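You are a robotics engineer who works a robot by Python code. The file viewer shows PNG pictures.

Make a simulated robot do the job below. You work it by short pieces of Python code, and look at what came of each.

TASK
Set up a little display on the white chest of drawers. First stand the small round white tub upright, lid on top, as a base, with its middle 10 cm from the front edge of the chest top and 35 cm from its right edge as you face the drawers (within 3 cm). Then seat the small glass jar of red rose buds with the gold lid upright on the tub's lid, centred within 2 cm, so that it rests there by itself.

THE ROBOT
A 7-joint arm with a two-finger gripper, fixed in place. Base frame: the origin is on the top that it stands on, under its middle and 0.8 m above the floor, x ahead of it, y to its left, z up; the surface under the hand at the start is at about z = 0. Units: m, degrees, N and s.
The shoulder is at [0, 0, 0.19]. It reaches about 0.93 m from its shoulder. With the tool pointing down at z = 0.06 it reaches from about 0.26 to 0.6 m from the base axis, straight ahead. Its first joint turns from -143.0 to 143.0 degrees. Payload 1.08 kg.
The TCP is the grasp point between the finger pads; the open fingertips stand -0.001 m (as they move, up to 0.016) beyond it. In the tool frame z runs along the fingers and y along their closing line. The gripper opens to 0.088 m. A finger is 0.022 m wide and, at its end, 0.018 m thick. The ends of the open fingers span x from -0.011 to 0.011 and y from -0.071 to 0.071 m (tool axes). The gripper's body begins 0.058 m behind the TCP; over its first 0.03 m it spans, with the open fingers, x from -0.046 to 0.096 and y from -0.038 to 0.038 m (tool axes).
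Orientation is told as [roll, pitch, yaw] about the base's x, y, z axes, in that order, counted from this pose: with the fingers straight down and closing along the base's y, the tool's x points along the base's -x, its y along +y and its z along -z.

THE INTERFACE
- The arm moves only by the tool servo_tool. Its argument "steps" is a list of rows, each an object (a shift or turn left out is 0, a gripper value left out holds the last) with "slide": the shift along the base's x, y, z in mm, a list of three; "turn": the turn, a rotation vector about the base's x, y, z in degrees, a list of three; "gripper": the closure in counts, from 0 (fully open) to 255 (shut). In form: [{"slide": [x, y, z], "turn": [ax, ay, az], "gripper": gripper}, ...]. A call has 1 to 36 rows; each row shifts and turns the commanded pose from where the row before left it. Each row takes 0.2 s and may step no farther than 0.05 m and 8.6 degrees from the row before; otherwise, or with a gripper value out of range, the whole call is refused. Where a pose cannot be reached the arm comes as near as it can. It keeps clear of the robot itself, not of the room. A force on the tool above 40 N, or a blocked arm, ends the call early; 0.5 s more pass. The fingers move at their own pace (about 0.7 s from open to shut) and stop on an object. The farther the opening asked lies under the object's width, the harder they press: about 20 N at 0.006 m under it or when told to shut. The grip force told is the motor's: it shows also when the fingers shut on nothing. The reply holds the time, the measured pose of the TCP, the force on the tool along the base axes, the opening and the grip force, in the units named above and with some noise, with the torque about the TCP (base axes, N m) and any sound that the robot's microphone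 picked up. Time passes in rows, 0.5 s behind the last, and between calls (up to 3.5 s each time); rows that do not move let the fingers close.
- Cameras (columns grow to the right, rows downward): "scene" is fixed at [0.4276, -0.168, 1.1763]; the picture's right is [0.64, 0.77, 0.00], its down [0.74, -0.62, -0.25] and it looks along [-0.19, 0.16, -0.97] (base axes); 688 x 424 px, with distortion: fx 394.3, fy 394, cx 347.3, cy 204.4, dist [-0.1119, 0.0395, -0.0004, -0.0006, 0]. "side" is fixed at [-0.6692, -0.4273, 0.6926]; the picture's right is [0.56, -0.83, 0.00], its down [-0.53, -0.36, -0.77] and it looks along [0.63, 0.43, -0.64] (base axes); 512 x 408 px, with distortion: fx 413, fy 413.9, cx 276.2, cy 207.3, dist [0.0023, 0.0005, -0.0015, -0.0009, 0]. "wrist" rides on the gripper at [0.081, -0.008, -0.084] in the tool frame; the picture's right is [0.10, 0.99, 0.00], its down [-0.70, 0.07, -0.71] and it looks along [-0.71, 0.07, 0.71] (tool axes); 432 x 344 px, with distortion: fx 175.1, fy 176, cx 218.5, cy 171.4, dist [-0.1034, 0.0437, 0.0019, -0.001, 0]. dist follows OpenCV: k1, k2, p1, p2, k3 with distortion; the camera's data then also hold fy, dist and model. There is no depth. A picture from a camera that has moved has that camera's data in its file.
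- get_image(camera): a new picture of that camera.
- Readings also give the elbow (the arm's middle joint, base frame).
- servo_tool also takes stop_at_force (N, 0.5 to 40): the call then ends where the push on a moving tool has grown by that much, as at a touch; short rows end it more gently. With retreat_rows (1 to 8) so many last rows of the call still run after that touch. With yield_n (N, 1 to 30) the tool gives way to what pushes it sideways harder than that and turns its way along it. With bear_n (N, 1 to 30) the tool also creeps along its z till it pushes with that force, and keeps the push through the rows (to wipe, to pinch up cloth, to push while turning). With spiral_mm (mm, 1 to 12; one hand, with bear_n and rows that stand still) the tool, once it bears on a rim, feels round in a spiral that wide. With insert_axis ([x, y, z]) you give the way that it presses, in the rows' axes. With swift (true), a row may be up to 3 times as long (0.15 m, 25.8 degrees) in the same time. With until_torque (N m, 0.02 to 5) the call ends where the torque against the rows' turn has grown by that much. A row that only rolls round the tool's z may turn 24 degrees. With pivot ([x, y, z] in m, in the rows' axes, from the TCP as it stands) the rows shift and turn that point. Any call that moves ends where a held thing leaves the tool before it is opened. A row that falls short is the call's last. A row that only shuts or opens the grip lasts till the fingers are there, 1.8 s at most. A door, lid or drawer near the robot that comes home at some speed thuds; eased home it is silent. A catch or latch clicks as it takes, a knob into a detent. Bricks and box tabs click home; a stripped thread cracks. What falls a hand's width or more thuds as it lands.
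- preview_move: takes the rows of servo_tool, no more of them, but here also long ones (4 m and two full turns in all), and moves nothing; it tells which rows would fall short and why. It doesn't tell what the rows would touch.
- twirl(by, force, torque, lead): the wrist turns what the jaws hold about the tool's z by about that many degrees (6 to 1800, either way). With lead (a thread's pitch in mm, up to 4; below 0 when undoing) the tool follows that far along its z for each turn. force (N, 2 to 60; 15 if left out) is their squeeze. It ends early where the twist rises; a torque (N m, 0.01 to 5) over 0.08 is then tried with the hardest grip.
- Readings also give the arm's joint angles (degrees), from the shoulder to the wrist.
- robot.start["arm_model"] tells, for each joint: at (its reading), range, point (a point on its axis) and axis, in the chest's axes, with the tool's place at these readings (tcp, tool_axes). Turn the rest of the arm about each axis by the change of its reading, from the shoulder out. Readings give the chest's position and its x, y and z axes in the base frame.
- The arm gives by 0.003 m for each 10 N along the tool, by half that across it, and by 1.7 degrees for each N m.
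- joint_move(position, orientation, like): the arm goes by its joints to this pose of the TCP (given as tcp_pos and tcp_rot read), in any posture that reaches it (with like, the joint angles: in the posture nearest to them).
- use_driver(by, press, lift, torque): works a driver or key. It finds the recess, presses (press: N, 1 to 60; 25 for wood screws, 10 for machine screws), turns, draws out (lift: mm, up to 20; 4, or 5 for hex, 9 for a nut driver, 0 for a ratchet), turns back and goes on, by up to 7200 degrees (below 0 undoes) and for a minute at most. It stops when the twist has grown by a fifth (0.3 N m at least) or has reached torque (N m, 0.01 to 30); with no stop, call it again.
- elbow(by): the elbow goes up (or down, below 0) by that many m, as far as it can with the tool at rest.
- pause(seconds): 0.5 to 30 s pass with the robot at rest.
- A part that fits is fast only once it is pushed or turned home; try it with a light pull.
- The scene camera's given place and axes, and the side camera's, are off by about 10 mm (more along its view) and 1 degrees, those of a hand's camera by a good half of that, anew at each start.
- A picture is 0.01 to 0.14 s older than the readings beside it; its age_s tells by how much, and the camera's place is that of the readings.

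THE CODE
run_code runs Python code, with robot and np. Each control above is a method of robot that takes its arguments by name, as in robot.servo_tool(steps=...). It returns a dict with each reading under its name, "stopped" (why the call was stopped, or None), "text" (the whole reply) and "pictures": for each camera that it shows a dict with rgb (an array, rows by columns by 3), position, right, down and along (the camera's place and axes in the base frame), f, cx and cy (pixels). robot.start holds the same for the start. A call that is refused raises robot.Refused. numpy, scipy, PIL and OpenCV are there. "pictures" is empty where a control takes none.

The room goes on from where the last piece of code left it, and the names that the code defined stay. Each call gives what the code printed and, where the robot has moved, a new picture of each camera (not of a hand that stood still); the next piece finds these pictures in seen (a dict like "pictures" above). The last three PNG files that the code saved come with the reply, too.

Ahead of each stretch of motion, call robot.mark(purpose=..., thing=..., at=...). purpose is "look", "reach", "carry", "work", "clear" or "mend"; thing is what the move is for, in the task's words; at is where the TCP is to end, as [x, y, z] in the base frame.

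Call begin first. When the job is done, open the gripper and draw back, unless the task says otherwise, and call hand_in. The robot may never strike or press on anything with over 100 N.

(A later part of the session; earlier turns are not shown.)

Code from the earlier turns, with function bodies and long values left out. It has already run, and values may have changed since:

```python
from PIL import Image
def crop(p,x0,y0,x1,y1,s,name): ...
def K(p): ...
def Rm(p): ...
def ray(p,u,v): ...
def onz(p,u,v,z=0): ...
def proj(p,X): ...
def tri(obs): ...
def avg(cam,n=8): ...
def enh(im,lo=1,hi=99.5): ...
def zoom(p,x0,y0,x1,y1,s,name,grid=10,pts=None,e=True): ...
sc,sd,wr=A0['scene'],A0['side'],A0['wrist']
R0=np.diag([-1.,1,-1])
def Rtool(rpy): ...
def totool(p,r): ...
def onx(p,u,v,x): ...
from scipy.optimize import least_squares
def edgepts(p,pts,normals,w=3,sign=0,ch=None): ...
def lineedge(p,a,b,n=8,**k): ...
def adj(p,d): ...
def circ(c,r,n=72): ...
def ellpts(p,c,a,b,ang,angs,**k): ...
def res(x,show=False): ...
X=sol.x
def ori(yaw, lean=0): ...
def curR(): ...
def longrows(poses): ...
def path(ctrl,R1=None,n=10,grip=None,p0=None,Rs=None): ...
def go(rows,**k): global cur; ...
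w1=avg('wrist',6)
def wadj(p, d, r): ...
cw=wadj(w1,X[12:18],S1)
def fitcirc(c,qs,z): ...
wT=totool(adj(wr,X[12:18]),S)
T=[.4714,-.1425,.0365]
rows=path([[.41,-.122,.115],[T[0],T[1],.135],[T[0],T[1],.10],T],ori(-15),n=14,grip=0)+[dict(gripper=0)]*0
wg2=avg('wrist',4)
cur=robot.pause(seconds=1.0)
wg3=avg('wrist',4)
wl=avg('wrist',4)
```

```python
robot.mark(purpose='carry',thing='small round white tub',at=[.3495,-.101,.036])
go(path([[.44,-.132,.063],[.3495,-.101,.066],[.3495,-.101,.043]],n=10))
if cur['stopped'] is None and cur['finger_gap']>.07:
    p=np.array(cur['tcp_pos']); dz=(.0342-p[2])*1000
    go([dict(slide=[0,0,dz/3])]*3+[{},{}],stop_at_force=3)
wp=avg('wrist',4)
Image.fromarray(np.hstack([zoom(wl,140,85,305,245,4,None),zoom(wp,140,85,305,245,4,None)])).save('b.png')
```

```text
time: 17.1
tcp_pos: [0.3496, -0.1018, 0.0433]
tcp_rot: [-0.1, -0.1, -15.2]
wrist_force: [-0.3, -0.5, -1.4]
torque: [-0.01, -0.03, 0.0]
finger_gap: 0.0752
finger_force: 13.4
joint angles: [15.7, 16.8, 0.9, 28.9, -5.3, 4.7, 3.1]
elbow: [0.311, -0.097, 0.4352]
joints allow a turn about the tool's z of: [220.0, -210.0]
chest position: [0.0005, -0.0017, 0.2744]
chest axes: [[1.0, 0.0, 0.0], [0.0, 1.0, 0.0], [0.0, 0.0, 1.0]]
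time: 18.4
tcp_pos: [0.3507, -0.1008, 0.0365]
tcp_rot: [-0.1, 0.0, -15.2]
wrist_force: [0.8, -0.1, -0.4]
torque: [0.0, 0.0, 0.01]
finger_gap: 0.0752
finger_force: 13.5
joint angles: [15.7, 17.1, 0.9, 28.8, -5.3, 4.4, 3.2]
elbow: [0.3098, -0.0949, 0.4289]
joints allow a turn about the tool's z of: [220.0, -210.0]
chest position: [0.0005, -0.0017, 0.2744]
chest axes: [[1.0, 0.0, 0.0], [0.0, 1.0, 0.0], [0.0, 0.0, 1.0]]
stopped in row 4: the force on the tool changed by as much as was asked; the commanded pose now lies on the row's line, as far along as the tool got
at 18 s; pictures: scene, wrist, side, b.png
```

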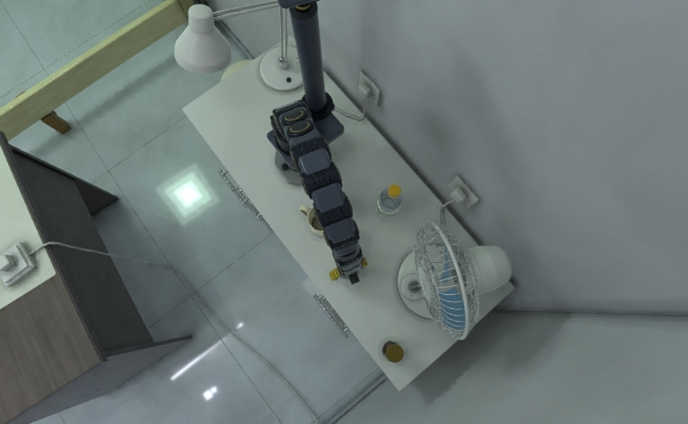

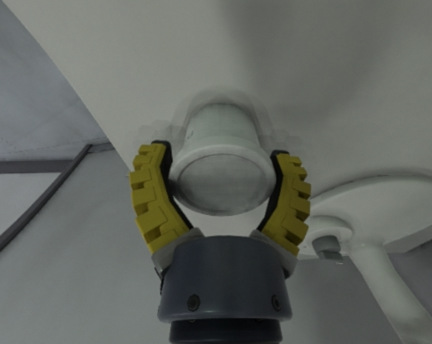

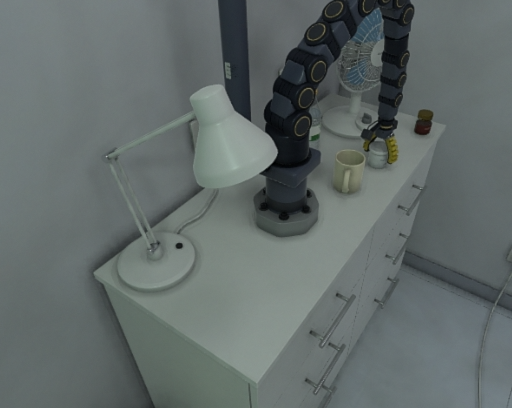

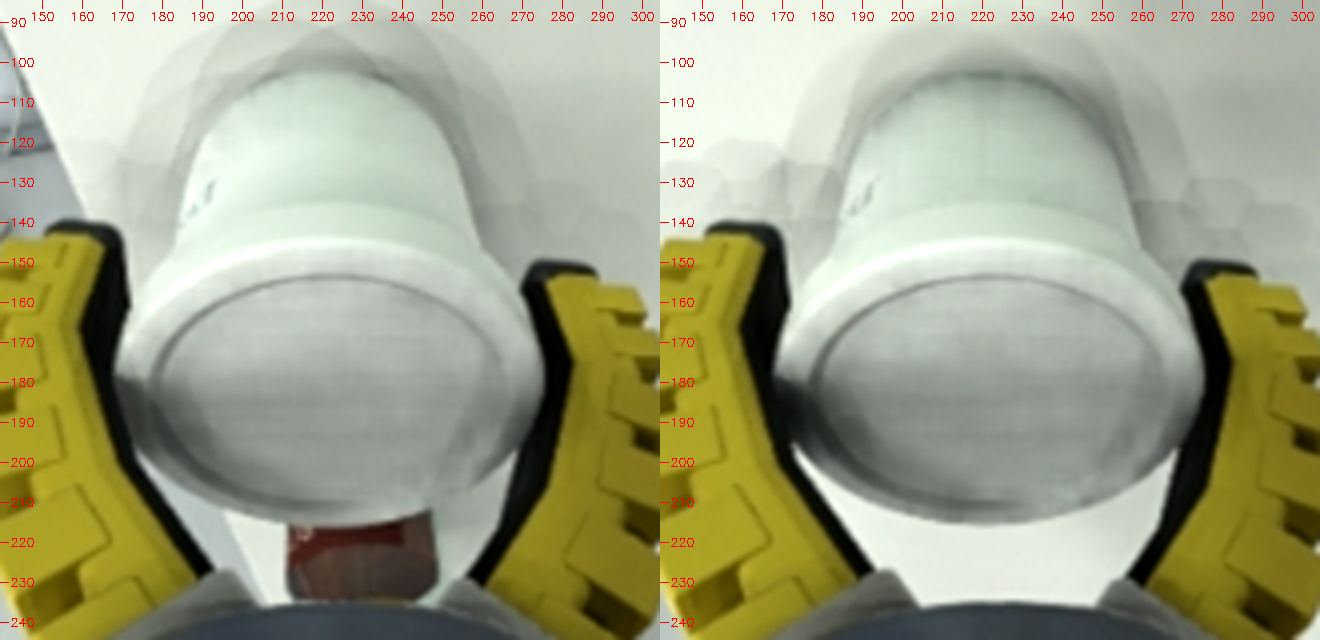

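```python
PL=cur
p=np.array(cur['tcp_pos'])
robot.mark(purpose='clear',thing='small round white tub',at=[float(p[0]),float(p[1]),.08])
OJ=ori(-14,7)
zJ=(OJ.as_matrix()@R0)[:,2]
JG=np.array([.6008,-.1455,.0555]); PJ=JG-zJ*.06
rows=path([[p[0],p[1],.135],[p[0]+.01,p[1]-.005,.15],[.54,-.15,.145],PJ],OJ,n=16)
# keep the hand upright till the fingers are above the tub
tot=np.sum([r['turn'] for r in rows],0); wts=np.r_[np.zeros(5),np.sin(np.linspace(0,np.pi,13)[1:-1])]; wts/=wts.sum()
for r,w in zip(rows,wts): r['turn']=[float(v) for v in tot*w]
print(np.round(p+np.cumsum([r['slide'] for r in rows],0)/1000,3))
go([dict(gripper=0)])
robot.mark(purpose='reach',thing='small glass jar of red rose buds',at=[float(v) for v in JG])
go(rows)
```

```text
[[ 0.351 -0.101  0.04 ]
 [ 0.351 -0.101  0.049]
 [ 0.351 -0.101  0.063]
 [ 0.354 -0.102  0.083]
 [ 0.362 -0.104  0.106]
 [ 0.381 -0.109  0.124]
 [ 0.408 -0.116  0.134]
 [ 0.439 -0.122  0.138]
 [ 0.469 -0.129  0.138]
 [ 0.499 -0.134  0.137]
 [ 0.526 -0.139  0.134]
 [ 0.549 -0.142  0.129]
 [ 0.569 -0.144  0.125]
 [ 0.583 -0.144  0.12 ]
 [ 0.591 -0.144  0.116]
 [ 0.594 -0.144  0.115]]
time: 19.1
tcp_pos: [0.3508, -0.1008, 0.0365]
tcp_rot: [-0.1, -0.1, -15.2]
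wrist_force: [0.3, -0.6, -0.3]
mean force: [-0.18, -0.19, -0.36]
torque: [0.05, -0.02, 0.02]
finger_gap: 0.0878
finger_force: 0.1
joint angles: [15.7, 17.1, 0.9, 28.8, -5.2, 4.4, 3.2]
elbow: [0.3098, -0.0949, 0.4289]
joints allow a turn about the tool's z of: [220.0, -210.0]
chest position: [0.0005, -0.0017, 0.2744]
chest axes: [[1.0, 0.0, 0.0], [0.0, 1.0, 0.0], [0.0, 0.0, 1.0]]
time: 22.7
tcp_pos: [0.5924, -0.1431, 0.1142]
tcp_rot: [0.1, -7.0, -13.8]
wrist_force: [-0.1, 0.2, 0.5]
torque: [0.0, 0.01, -0.03]
finger_gap: 0.0878
finger_force: 0.0
joint angles: [10.0, 26.9, 2.6, 4.6, -0.6, 24.6, -1.2]
elbow: [0.3932, -0.0912, 0.3874]
joints allow a turn about the tool's z of: [180.0, -180.0]
chest position: [0.0005, -0.0017, 0.2744]
chest axes: [[1.0, 0.0, 0.0], [0.0, 1.0, 0.0], [0.0, 0.0, 1.0]]
at 23 s; pictures: scene, wrist, side
```

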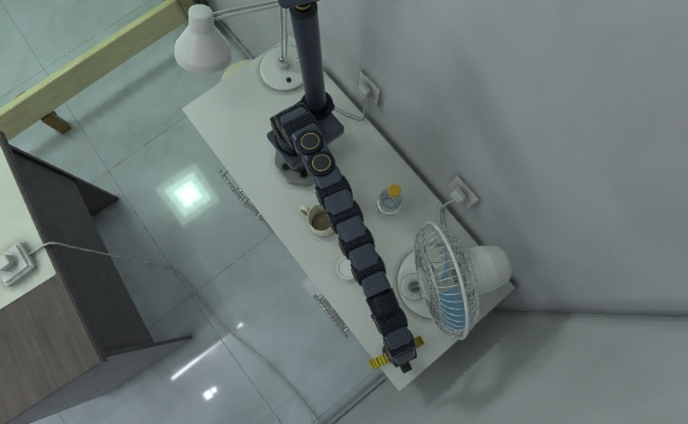

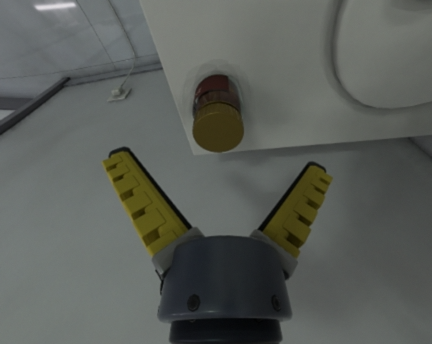

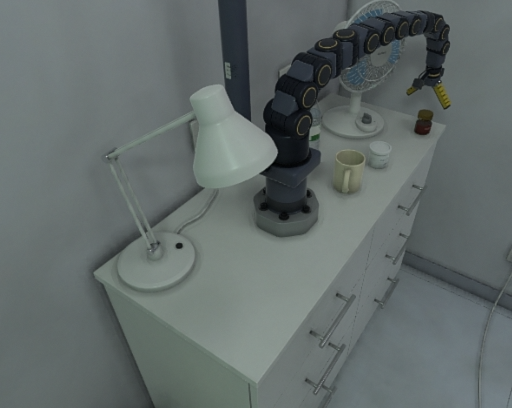

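```python
S3=cur; w3=avg('wrist',6); sd3=avg('side',6); sc3=avg('scene',6)
c3w=wadj(w3,X[12:18],S3)
j3=ellpts(w3,(218,130),25.5,22.5,0,np.arange(0,181,15),w=3,sign=1)
j1=ellpts(w1,(233.3,206),16.8,10.5,0,np.arange(0,181,15),w=2,sign=1)
def rj(a): return np.concatenate([[np.linalg.norm(onz(c,*q,a[2])[:2]-a[:2])-a[3] for q in qs] for c,qs in((c3w,j3),(cw,j1))])
s=least_squares(rj,[.6,-.146,.071,.023],loss='soft_l1',f_scale=.0005); J=s.x; print(J,np.round(s.fun*1000,1))
prof=[(J[2],J[3]),(J[2]-.016,J[3]),(.043,.027),(0,.025)]
Image.fromarray(np.hstack([zoom(w3,175,50,260,165,7,None),zoom(w3,175,50,260,165,7,None,pts=np.vstack([proj(c3w,circ([J[0],J[1],z],r,36)) for z,r in prof]))])).save('a.png')
c2c=adj(sd3,X[6:12]);c1c=adj(sc3,X[0:6])
Image.fromarray(np.hstack([zoom(sd3,405,100,445,145,14,None,pts=np.vstack([proj(c2c,circ([J[0],J[1],z],r,24)) for z,r in prof])),zoom(w1,205,155,265,225,9,None,pts=np.vstack([proj(cw,circ([J[0],J[1],z],r,24)) for z,r in prof]))])).save('b.png')
Tn=[.350,-.1005,.0605]
Image.fromarray(np.hstack([zoom(sd3,360,132,400,177,14,None,pts=proj(c2c,circ(Tn,.0315,24))),zoom(sc3,328,245,368,290,14,None,pts=proj(c1c,circ(Tn,.0315,24)))])).save('c.png')
print(onz(c3w,194,154.5))
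```

```text
[ 0.605  -0.1468  0.07    0.0234] [-0.3 -0.7 -0.6 -0.5 -0.3  0.1  0.5  0.3  0.5  0.4  0.4  0.6  0.8  0.8
  0.6  0.2  0.1  0.1  0.4 -0.1 -0.5 -0.5 -1.3 -1.2 -1.1 -0.3]
[ 0.7002 -0.2002  0.    ]
at 23 s; pictures: a.png, b.png, c.png
```

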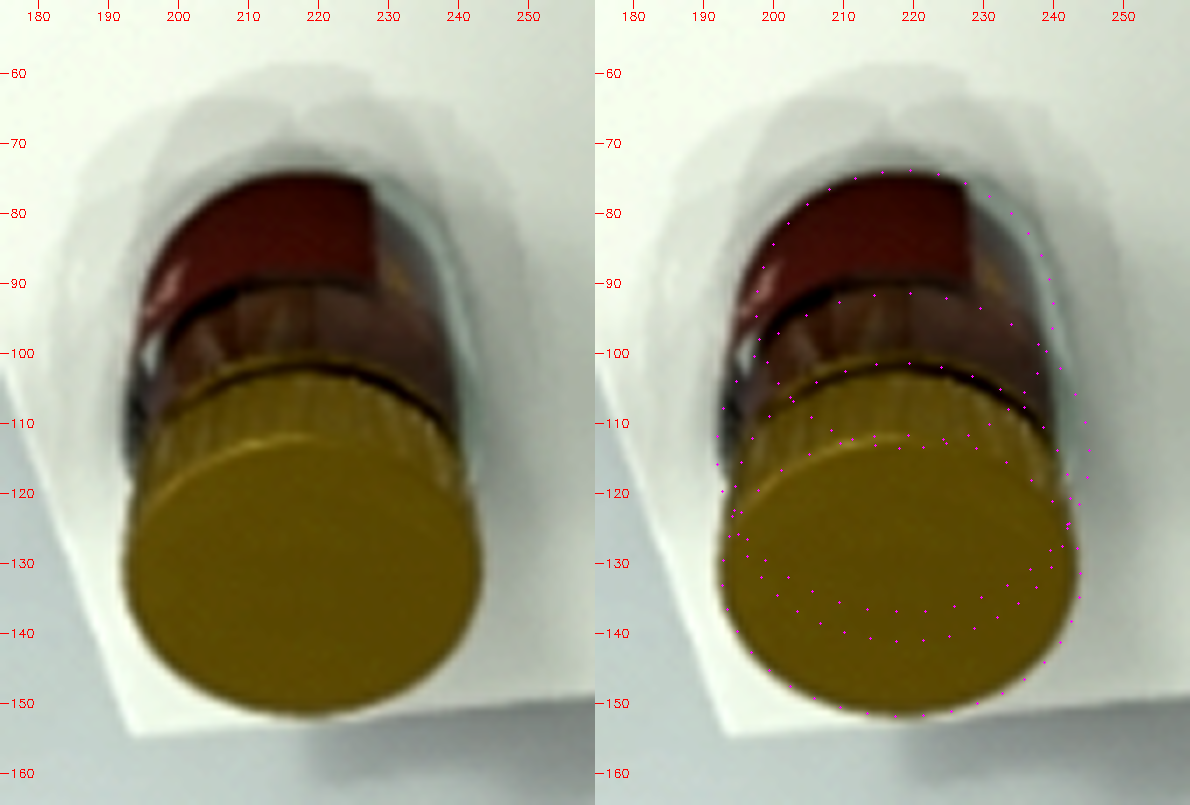

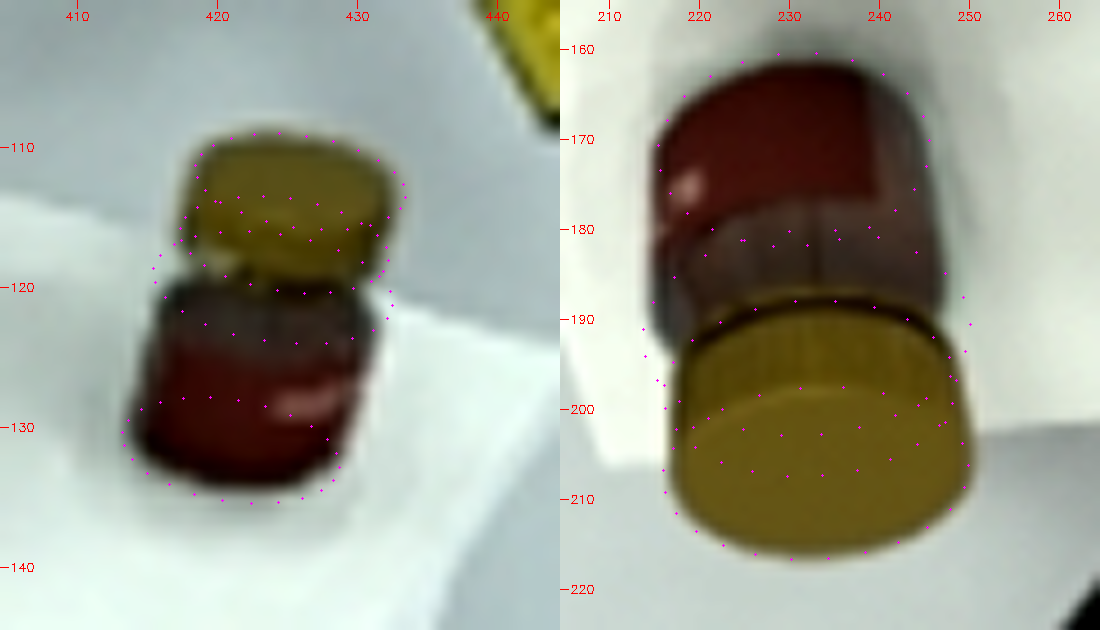

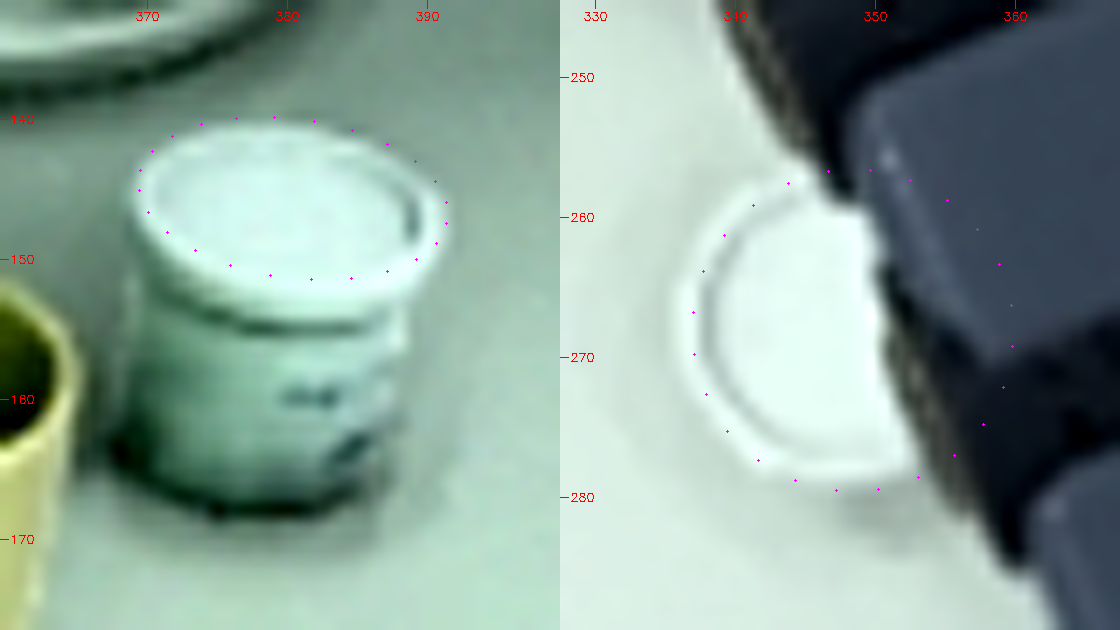

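```python
JG=np.array([.6042,-.1468,.062])+.011*zJ; print(JG)
rows=path([JG],OJ,n=6)
pv=robot.preview_move(steps=longrows([(JG,OJ),(JG+[0,0,.02],OJ),([.55,-.14,.135],OJ),([.35,-.101,.135],OJ),([.35,-.101,.107],OJ)]))['text']; print(pv)
if pv.startswith('every'):
    robot.mark(purpose='reach',thing='small glass jar of red rose buds',at=[float(v) for v in JG])
    go(rows+[dict(gripper=255)])
    G3=cur; wj=avg('wrist',4)
    Image.fromarray(zoom(wj,130,85,315,260,5,None)).save('b.png')
```

```text
[ 0.6055 -0.1471  0.0511]
every row is in reach
time: 25.4
tcp_pos: [0.6053, -0.1484, 0.0512]
tcp_rot: [0.0, -7.0, -14.3]
wrist_force: [0.4, -0.1, 0.2]
torque: [0.01, -0.05, 0.04]
finger_gap: 0.0477
finger_force: 19.2
joint angles: [10.2, 31.9, 2.5, 0.1, 0.6, 25.6, -0.9]
elbow: [0.4024, -0.0942, 0.3117]
joints allow a turn about the tool's z of: [170.0, -170.0]
chest position: [0.0005, -0.0017, 0.2744]
chest axes: [[1.0, 0.0, 0.0], [0.0, 1.0, 0.0], [0.0, 0.0, 1.0]]
at 25 s; pictures: scene, wrist, side, b.png
```

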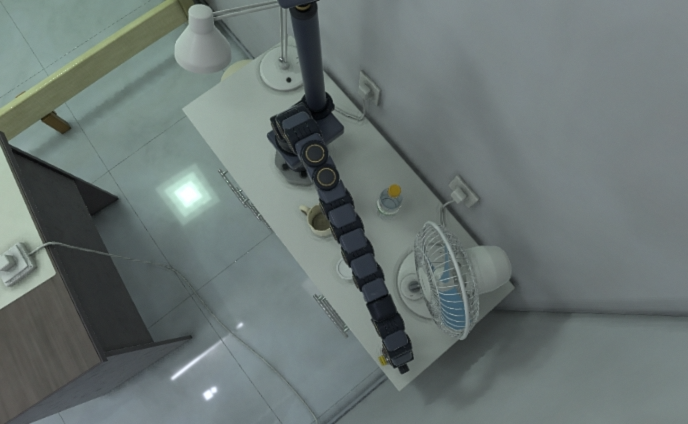

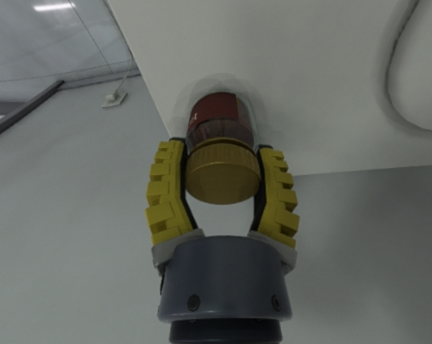

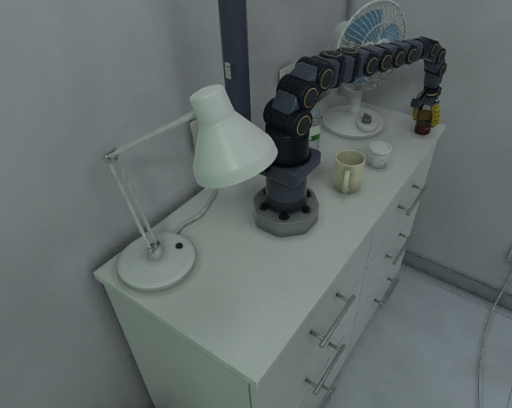

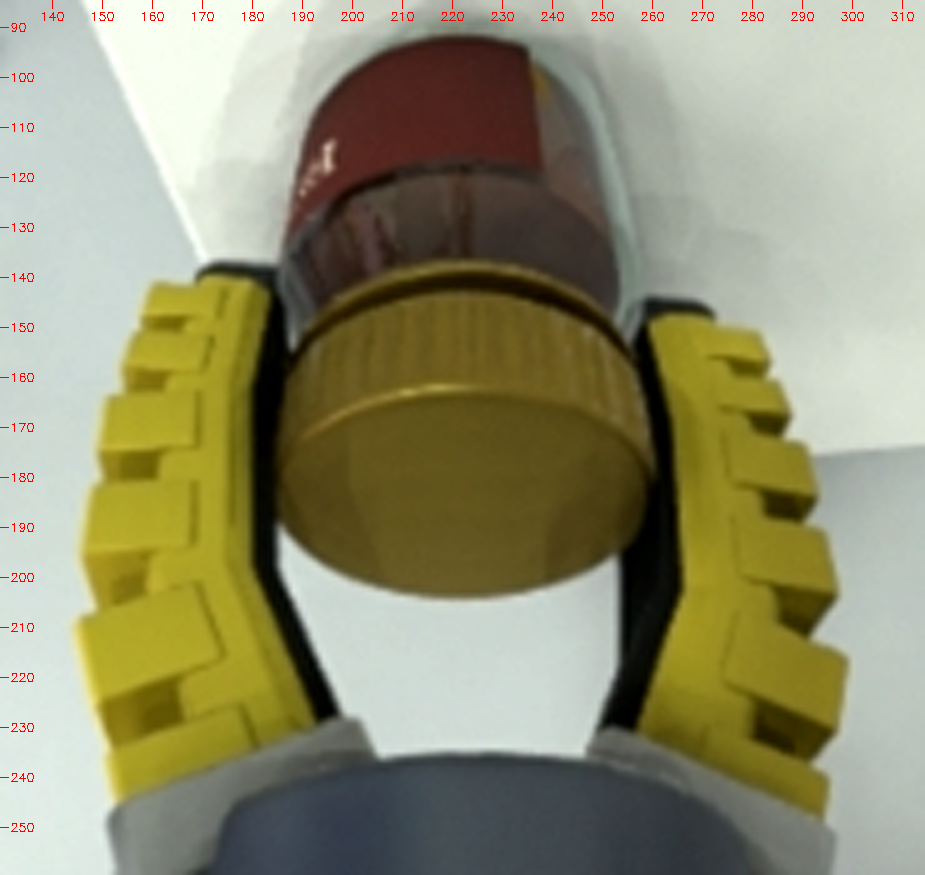

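```python
robot.mark(purpose='carry',thing='small glass jar of red rose buds',at=[.35,-.101,.11])
p=np.array(cur['tcp_pos'])
go(path([p+[-.001,0,.02]],n=4))
wjl=avg('wrist',4)
Image.fromarray(np.hstack([zoom(wj,150,80,295,240,4,None),zoom(wjl,150,80,295,240,4,None)])).save('b.png')
cj=wadj(wj,X[12:18],G3)
jj=np.vstack([ellpts(wj,(222.7,183),37.7,21.3,0,np.arange(25,156,13),w=2,sign=1)])
print(fitcirc(cj,jj,.070), [onz(cj,*q,.0695) for q in [(222,162),(222,204)]],G3['tcp_pos'])
sc4=avg('scene',6)
c1d=adj(sc4,X[0:6]); t4=ellpts(sc4,(347.5,267.5),11.6,11.6,0,np.arange(80,241,16),w=1.5,sign=-1)
Pp=np.array([onz(c1d,*q,.0605)[:2] for q in t4]); print('tub',least_squares(lambda a:np.linalg.norm(Pp-a,axis=1)-.0318,[.35,-.1],loss='soft_l1',f_scale=.0005).x)
```

```text
time: 26.7
tcp_pos: [0.6051, -0.1485, 0.072]
tcp_rot: [-0.1, -7.0, -14.3]
wrist_force: [-0.1, -0.2, -0.6]
torque: [0.02, 0.01, 0.0]
finger_gap: 0.0477
finger_force: 20.1
joint angles: [10.0, 30.8, 2.5, 0.8, 0.2, 25.8, -0.8]
elbow: [0.4044, -0.0952, 0.3307]
joints allow a turn about the tool's z of: [170.0, -170.0]
chest position: [0.0005, -0.0017, 0.2744]
chest axes: [[1.0, 0.0, 0.0], [0.0, 1.0, 0.0], [0.0, 0.0, 1.0]]
(array([ 0.6048, -0.1475,  0.0236]), array([ 1.6, -0.5, -0.1, -0.3, -0.1,  0.2,  0.2,  0.1,  0. , -0.1, -0.1])) [array([ 0.582 , -0.1444,  0.0695]), array([ 0.6287, -0.1505,  0.0695])] [0.6053, -0.1484, 0.0512]
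tub [ 0.3467 -0.1012]
at 27 s; pictures: scene, wrist, side, b.png
```

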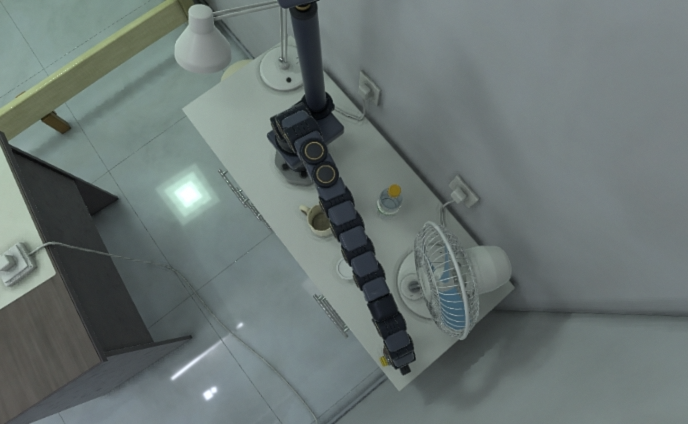

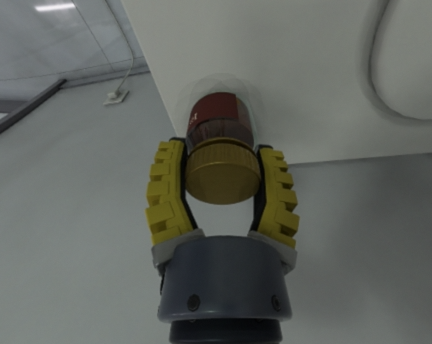

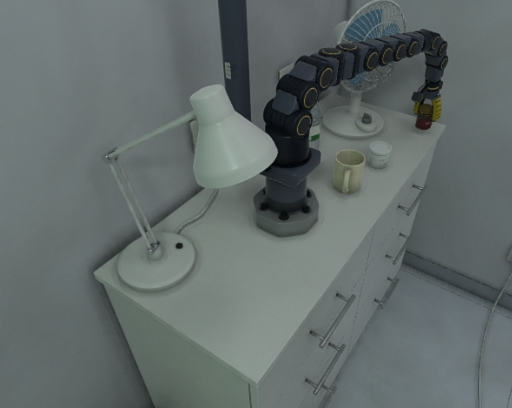

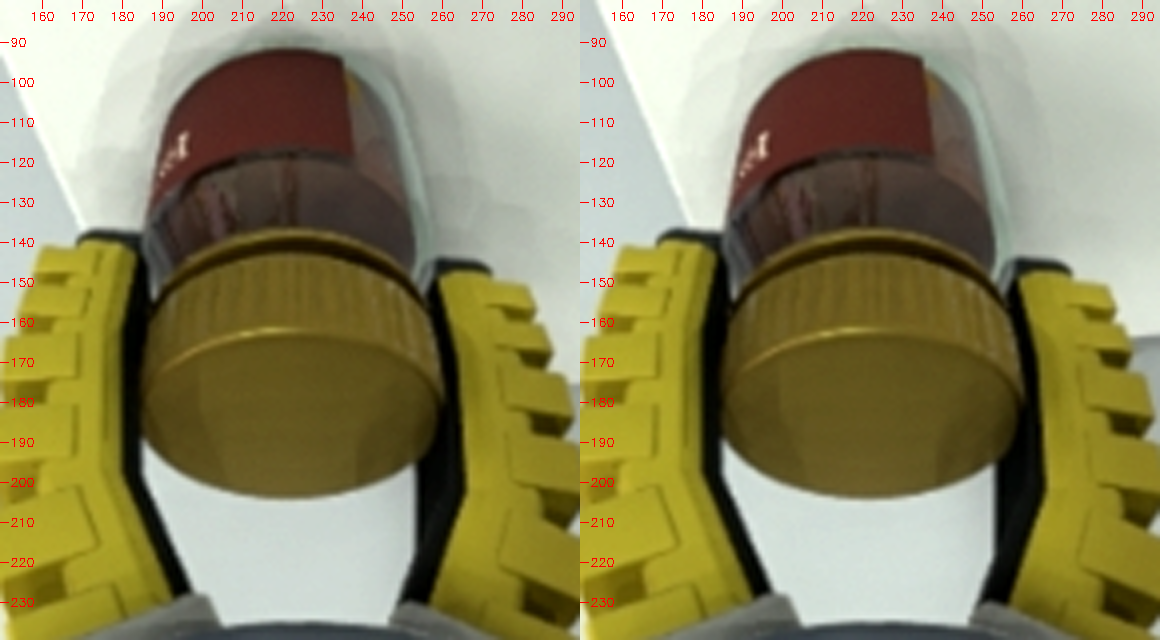

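```python
robot.mark(purpose='carry',thing='small glass jar of red rose buds',at=[.349,-.1012,.11])
p=np.array(cur['tcp_pos'])
rows=path([[.58,-.145,.14],[.45,-.122,.165],[.349,-.1012,.17],[.349,-.1012,.127]],n=15)
print(np.round(p+np.cumsum([r['slide'] for r in rows],0)/1000,3))
go(rows)
S5=cur; w5=avg('wrist',6); sd5=avg('side',6)
c5=wadj(w5,X[12:18],S5)
Image.fromarray(np.hstack([zoom(w5,165,50,280,215,5,None),zoom(w5,165,50,280,215,5,None,pts=np.vstack([proj(c5,circ([.3485,-.1003,.0605],.0315,48)),proj(c5,circ([.3485,-.1003,0],.025,48))]))])).save('a.png')
zoom(sd5,355,100,410,175,12,'b.png')
```

```text
[[ 0.604 -0.148  0.075]
 [ 0.599 -0.148  0.084]
 [ 0.59  -0.146  0.096]
 [ 0.574 -0.143  0.11 ]
 [ 0.553 -0.14   0.123]
 [ 0.527 -0.135  0.135]
 [ 0.498 -0.13   0.144]
 [ 0.468 -0.124  0.151]
 [ 0.438 -0.119  0.155]
 [ 0.41  -0.113  0.156]
 [ 0.385 -0.108  0.154]
 [ 0.365 -0.104  0.148]
 [ 0.353 -0.102  0.139]
 [ 0.349 -0.101  0.13 ]
 [ 0.349 -0.101  0.127]]
time: 30.2
tcp_pos: [0.3486, -0.0994, 0.126]
tcp_rot: [-0.1, -7.0, -14.3]
wrist_force: [0.1, 0.1, -1.4]
torque: [0.05, 0.01, 0.01]
finger_gap: 0.0477
finger_force: 19.6
joint angles: [15.8, 10.8, 1.1, 31.5, -6.3, 4.9, 3.2]
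elbow: [0.2605, -0.0785, 0.5103]
joints allow a turn about the tool's z of: [220.0, -220.0]
chest position: [0.0005, -0.0017, 0.2744]
chest axes: [[1.0, 0.0, 0.0], [0.0, 1.0, 0.0], [0.0, 0.0, 1.0]]
at 30 s; pictures: scene, wrist, side, a.png, b.png
```

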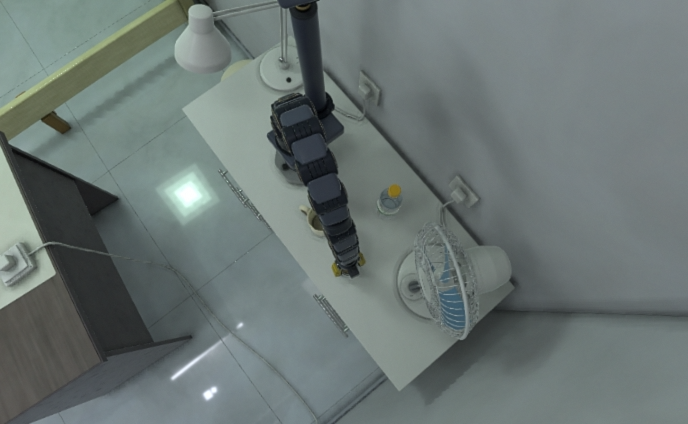

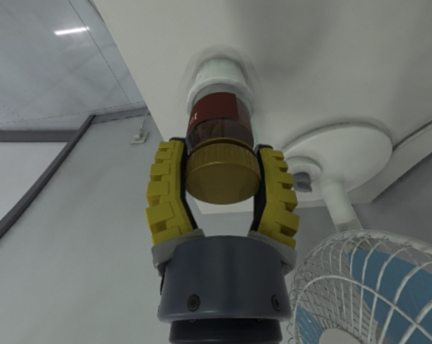

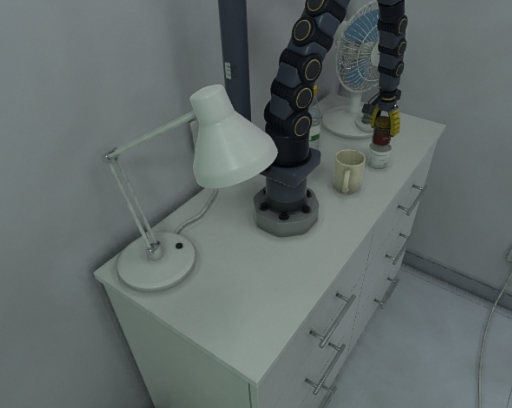

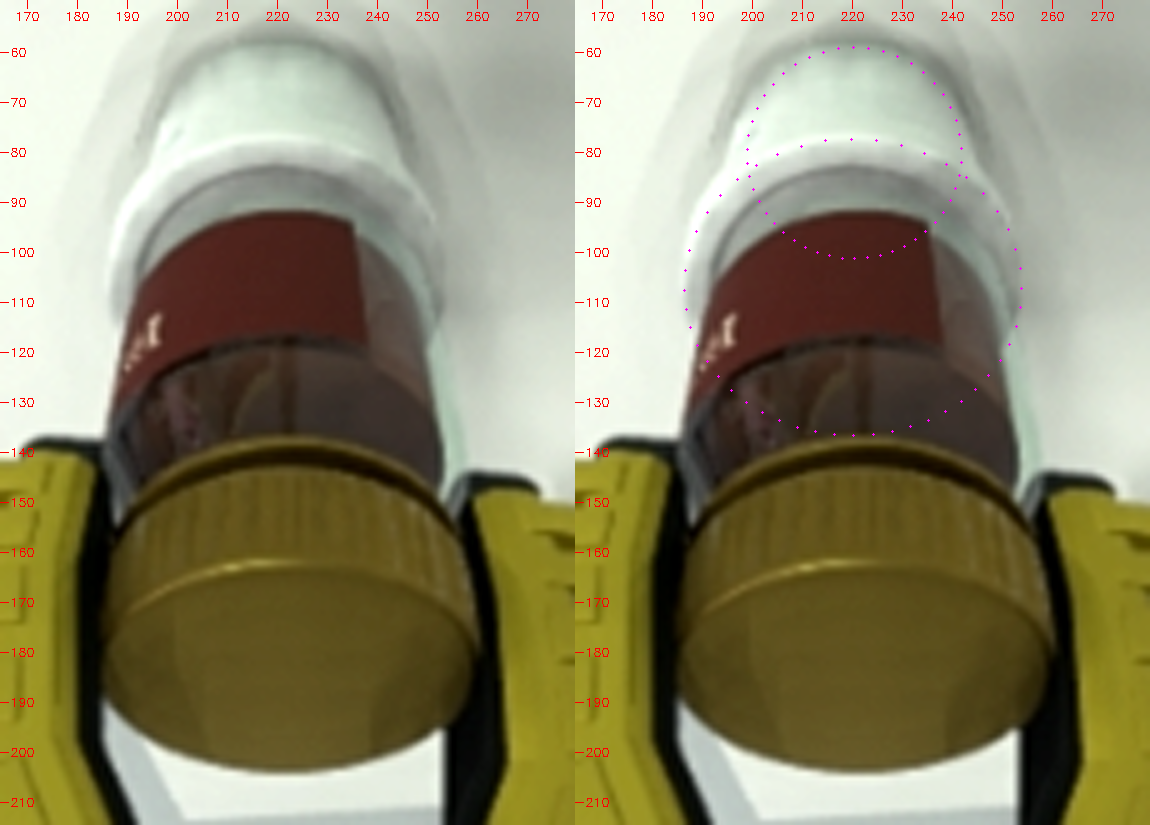

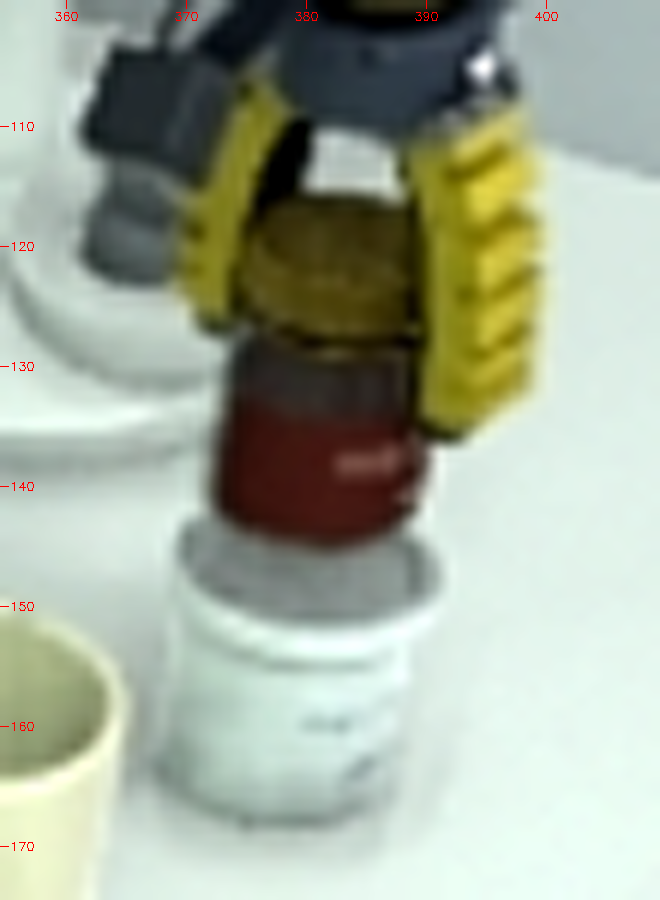

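```python
rows=[dict(slide=[.3,-1.1,-4.5]),dict(slide=[.2,-.9,-4.5])]+[dict(slide=[0,0,-2])]*5+[{},{}]
go(rows,stop_at_force=2.5)
w6=avg('wrist',4); sd6=avg('side',6)
Image.fromarray(np.hstack([zoom(w6,165,50,280,215,5,None)[:825],zoom(sd6,355,100,410,175,11,None)])).save('a.png')
```

```text
time: 32.1
tcp_pos: [0.3497, -0.1032, 0.1117]
tcp_rot: [0.0, -7.0, -14.3]
wrist_force: [-0.6, 0.3, 0.3]
torque: [0.0, -0.03, 0.0]
finger_gap: 0.0477
finger_force: 19.5
joint angles: [16.4, 11.7, 1.1, 31.4, -6.5, 4.1, 2.8]
elbow: [0.2676, -0.0857, 0.4984]
joints allow a turn about the tool's z of: [230.0, -220.0]
chest position: [0.0005, -0.0017, 0.2744]
chest axes: [[1.0, 0.0, 0.0], [0.0, 1.0, 0.0], [0.0, 0.0, 1.0]]
stopped in row 7: the force on the tool changed by as much as was asked; the commanded pose now lies on the row's line, as far along as the tool got
at 32 s; pictures: scene, wrist, side, a.png
```

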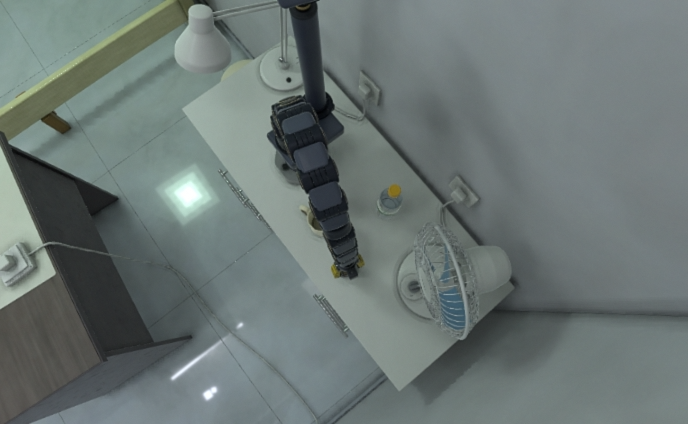

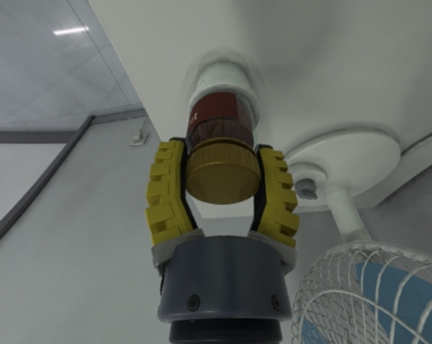

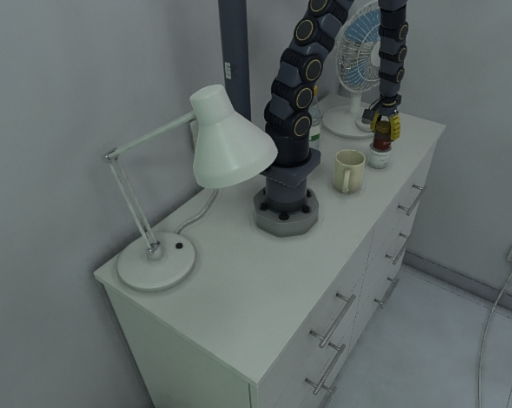

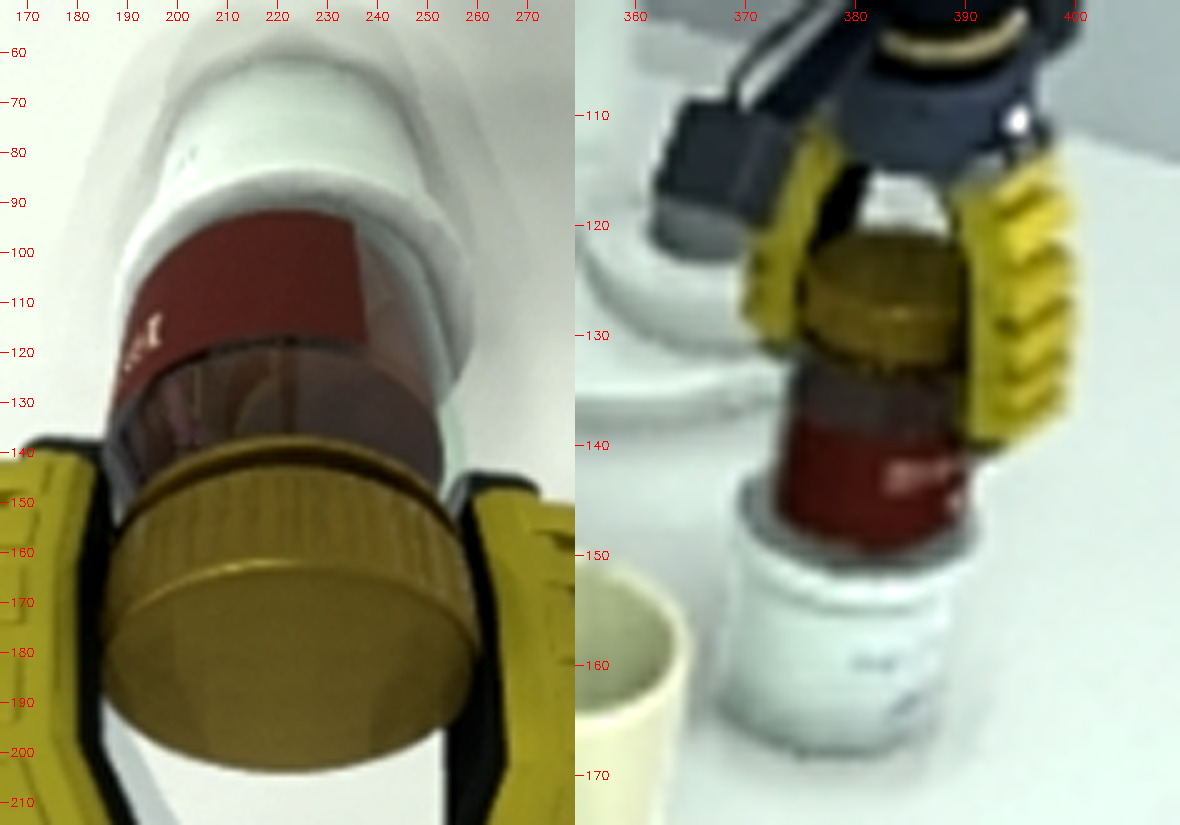

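```python
p=np.array(cur['tcp_pos']); E=p+[-.015,.003,.125]
robot.mark(purpose='clear',thing='small glass jar of red rose buds',at=[float(v) for v in E])
go([dict(gripper=0)]+path([p+[-.003,0,.05],E],n=8))
S7=cur; w7=avg('wrist',6); sd7=avg('side',6); sc7=avg('scene',6)
c7=wadj(w7,X[12:18],S7)
pts=np.vstack([proj(c7,circ([.3485,-.1008,.0605],.0315,36)),proj(c7,circ([.3492,-.1023,.1305],.0234,36))])
Image.fromarray(np.hstack([zoom(w7,170,15,280,140,6,None),zoom(w7,170,15,280,140,6,None,pts=pts)])).save('a.png')
Image.fromarray(np.hstack([zoom(sd7,355,105,410,175,10,None),zoom(sc7,315,235,385,305,10,None)])).save('b.png')
d=lambda a,b:np.clip(np.abs(a['rgb'].astype(float)-b['rgb'])*4,0,255).astype(np.uint8)
Image.fromarray(np.hstack([d(sc7,sc)[:408],d(sd7,sd)])).save('c.png')
```

```text
time: 34.7
tcp_pos: [0.3346, -0.1003, 0.236]
tcp_rot: [0.0, -7.2, -14.4]
wrist_force: [0.4, 0.0, -0.6]
torque: [0.0, -0.01, 0.03]
finger_gap: 0.088
finger_force: 0.1
joint angles: [16.0, 4.7, 2.2, 30.4, -6.5, 12.4, 1.9]
elbow: [0.1906, -0.0668, 0.5901]
joints allow a turn about the tool's z of: [210.0, -210.0]
chest position: [0.0005, -0.0017, 0.2744]
chest axes: [[1.0, 0.0, 0.0], [0.0, 1.0, 0.0], [0.0, 0.0, 1.0]]
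at 35 s; pictures: scene, wrist, side, a.png, b.png, c.png
```

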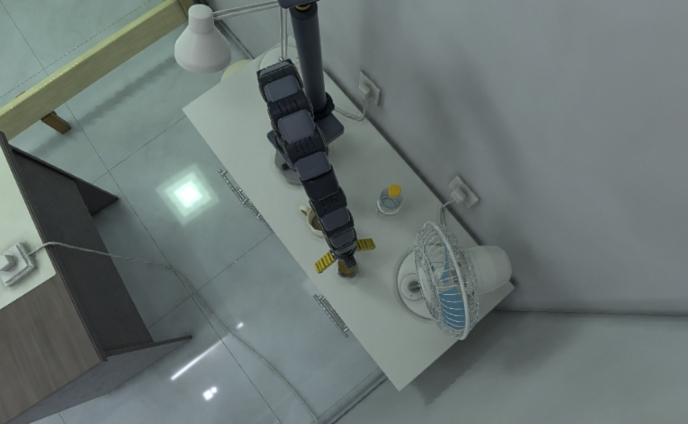

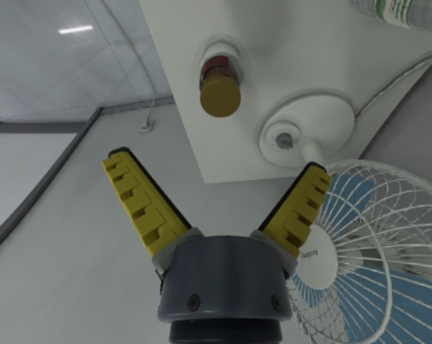

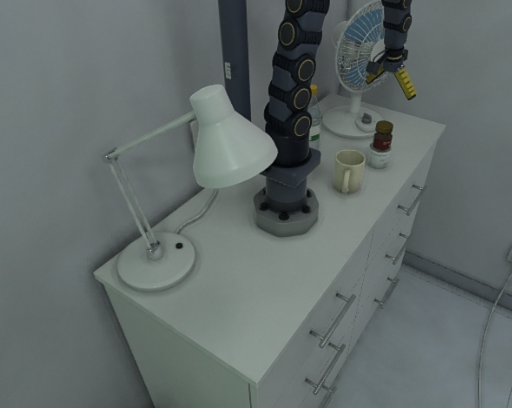

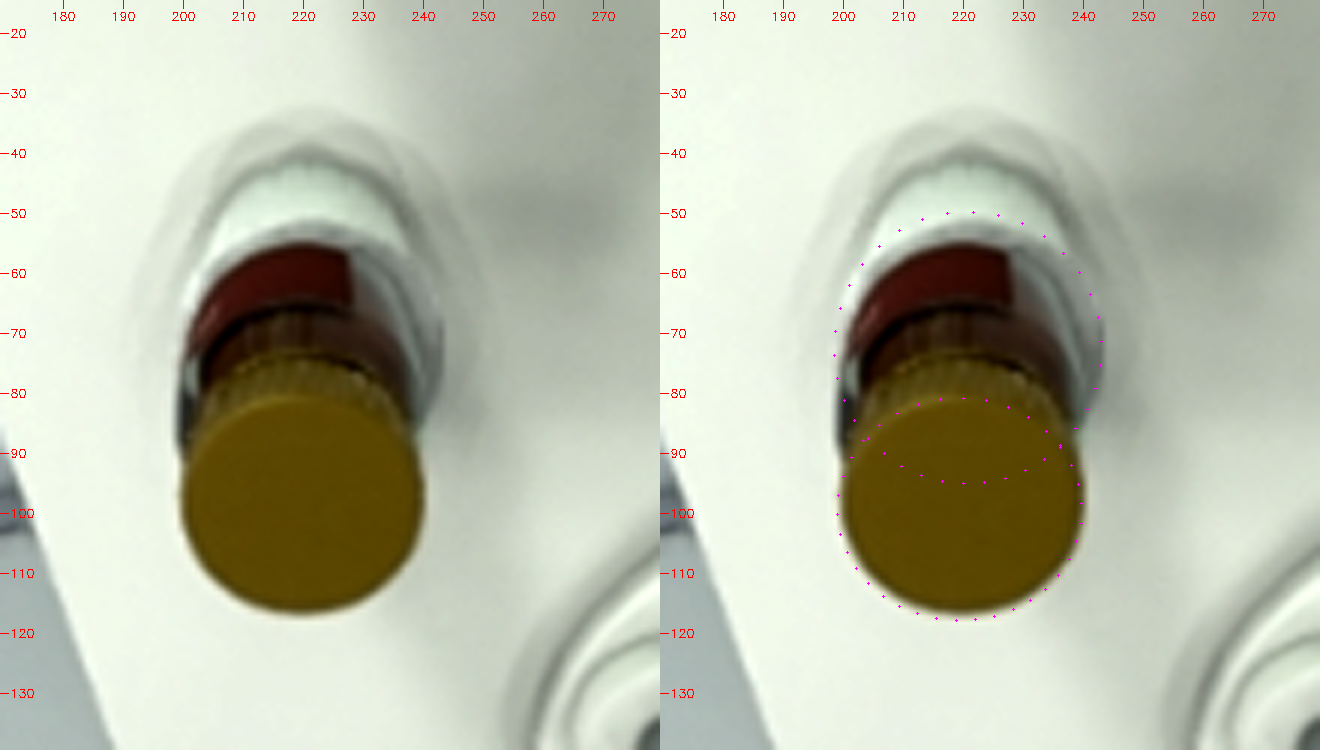

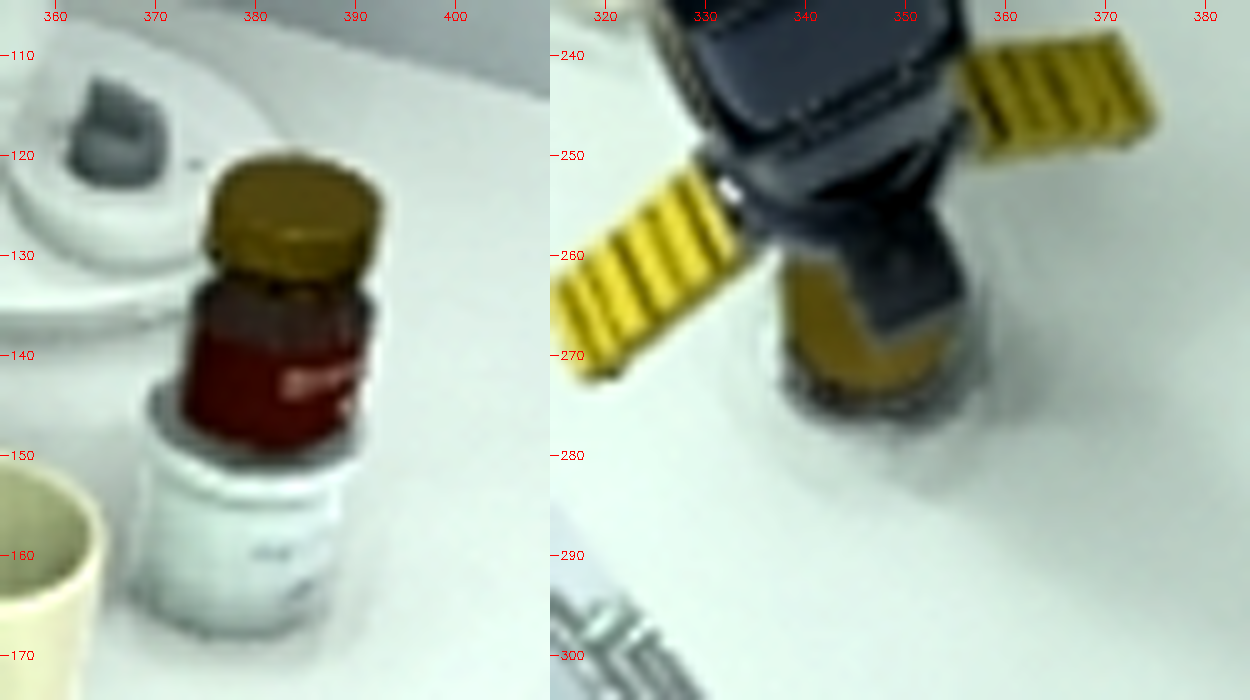

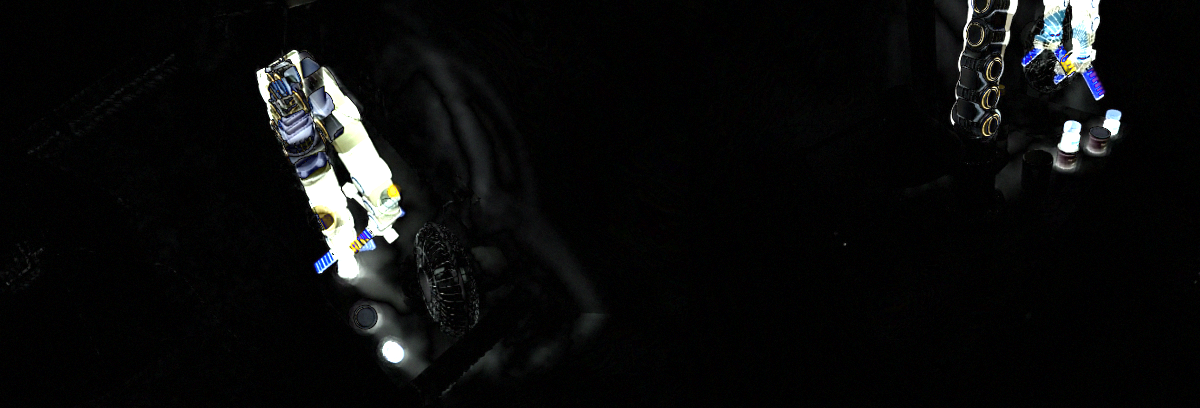

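Request:
hand_in()

```text
Handed in.
```

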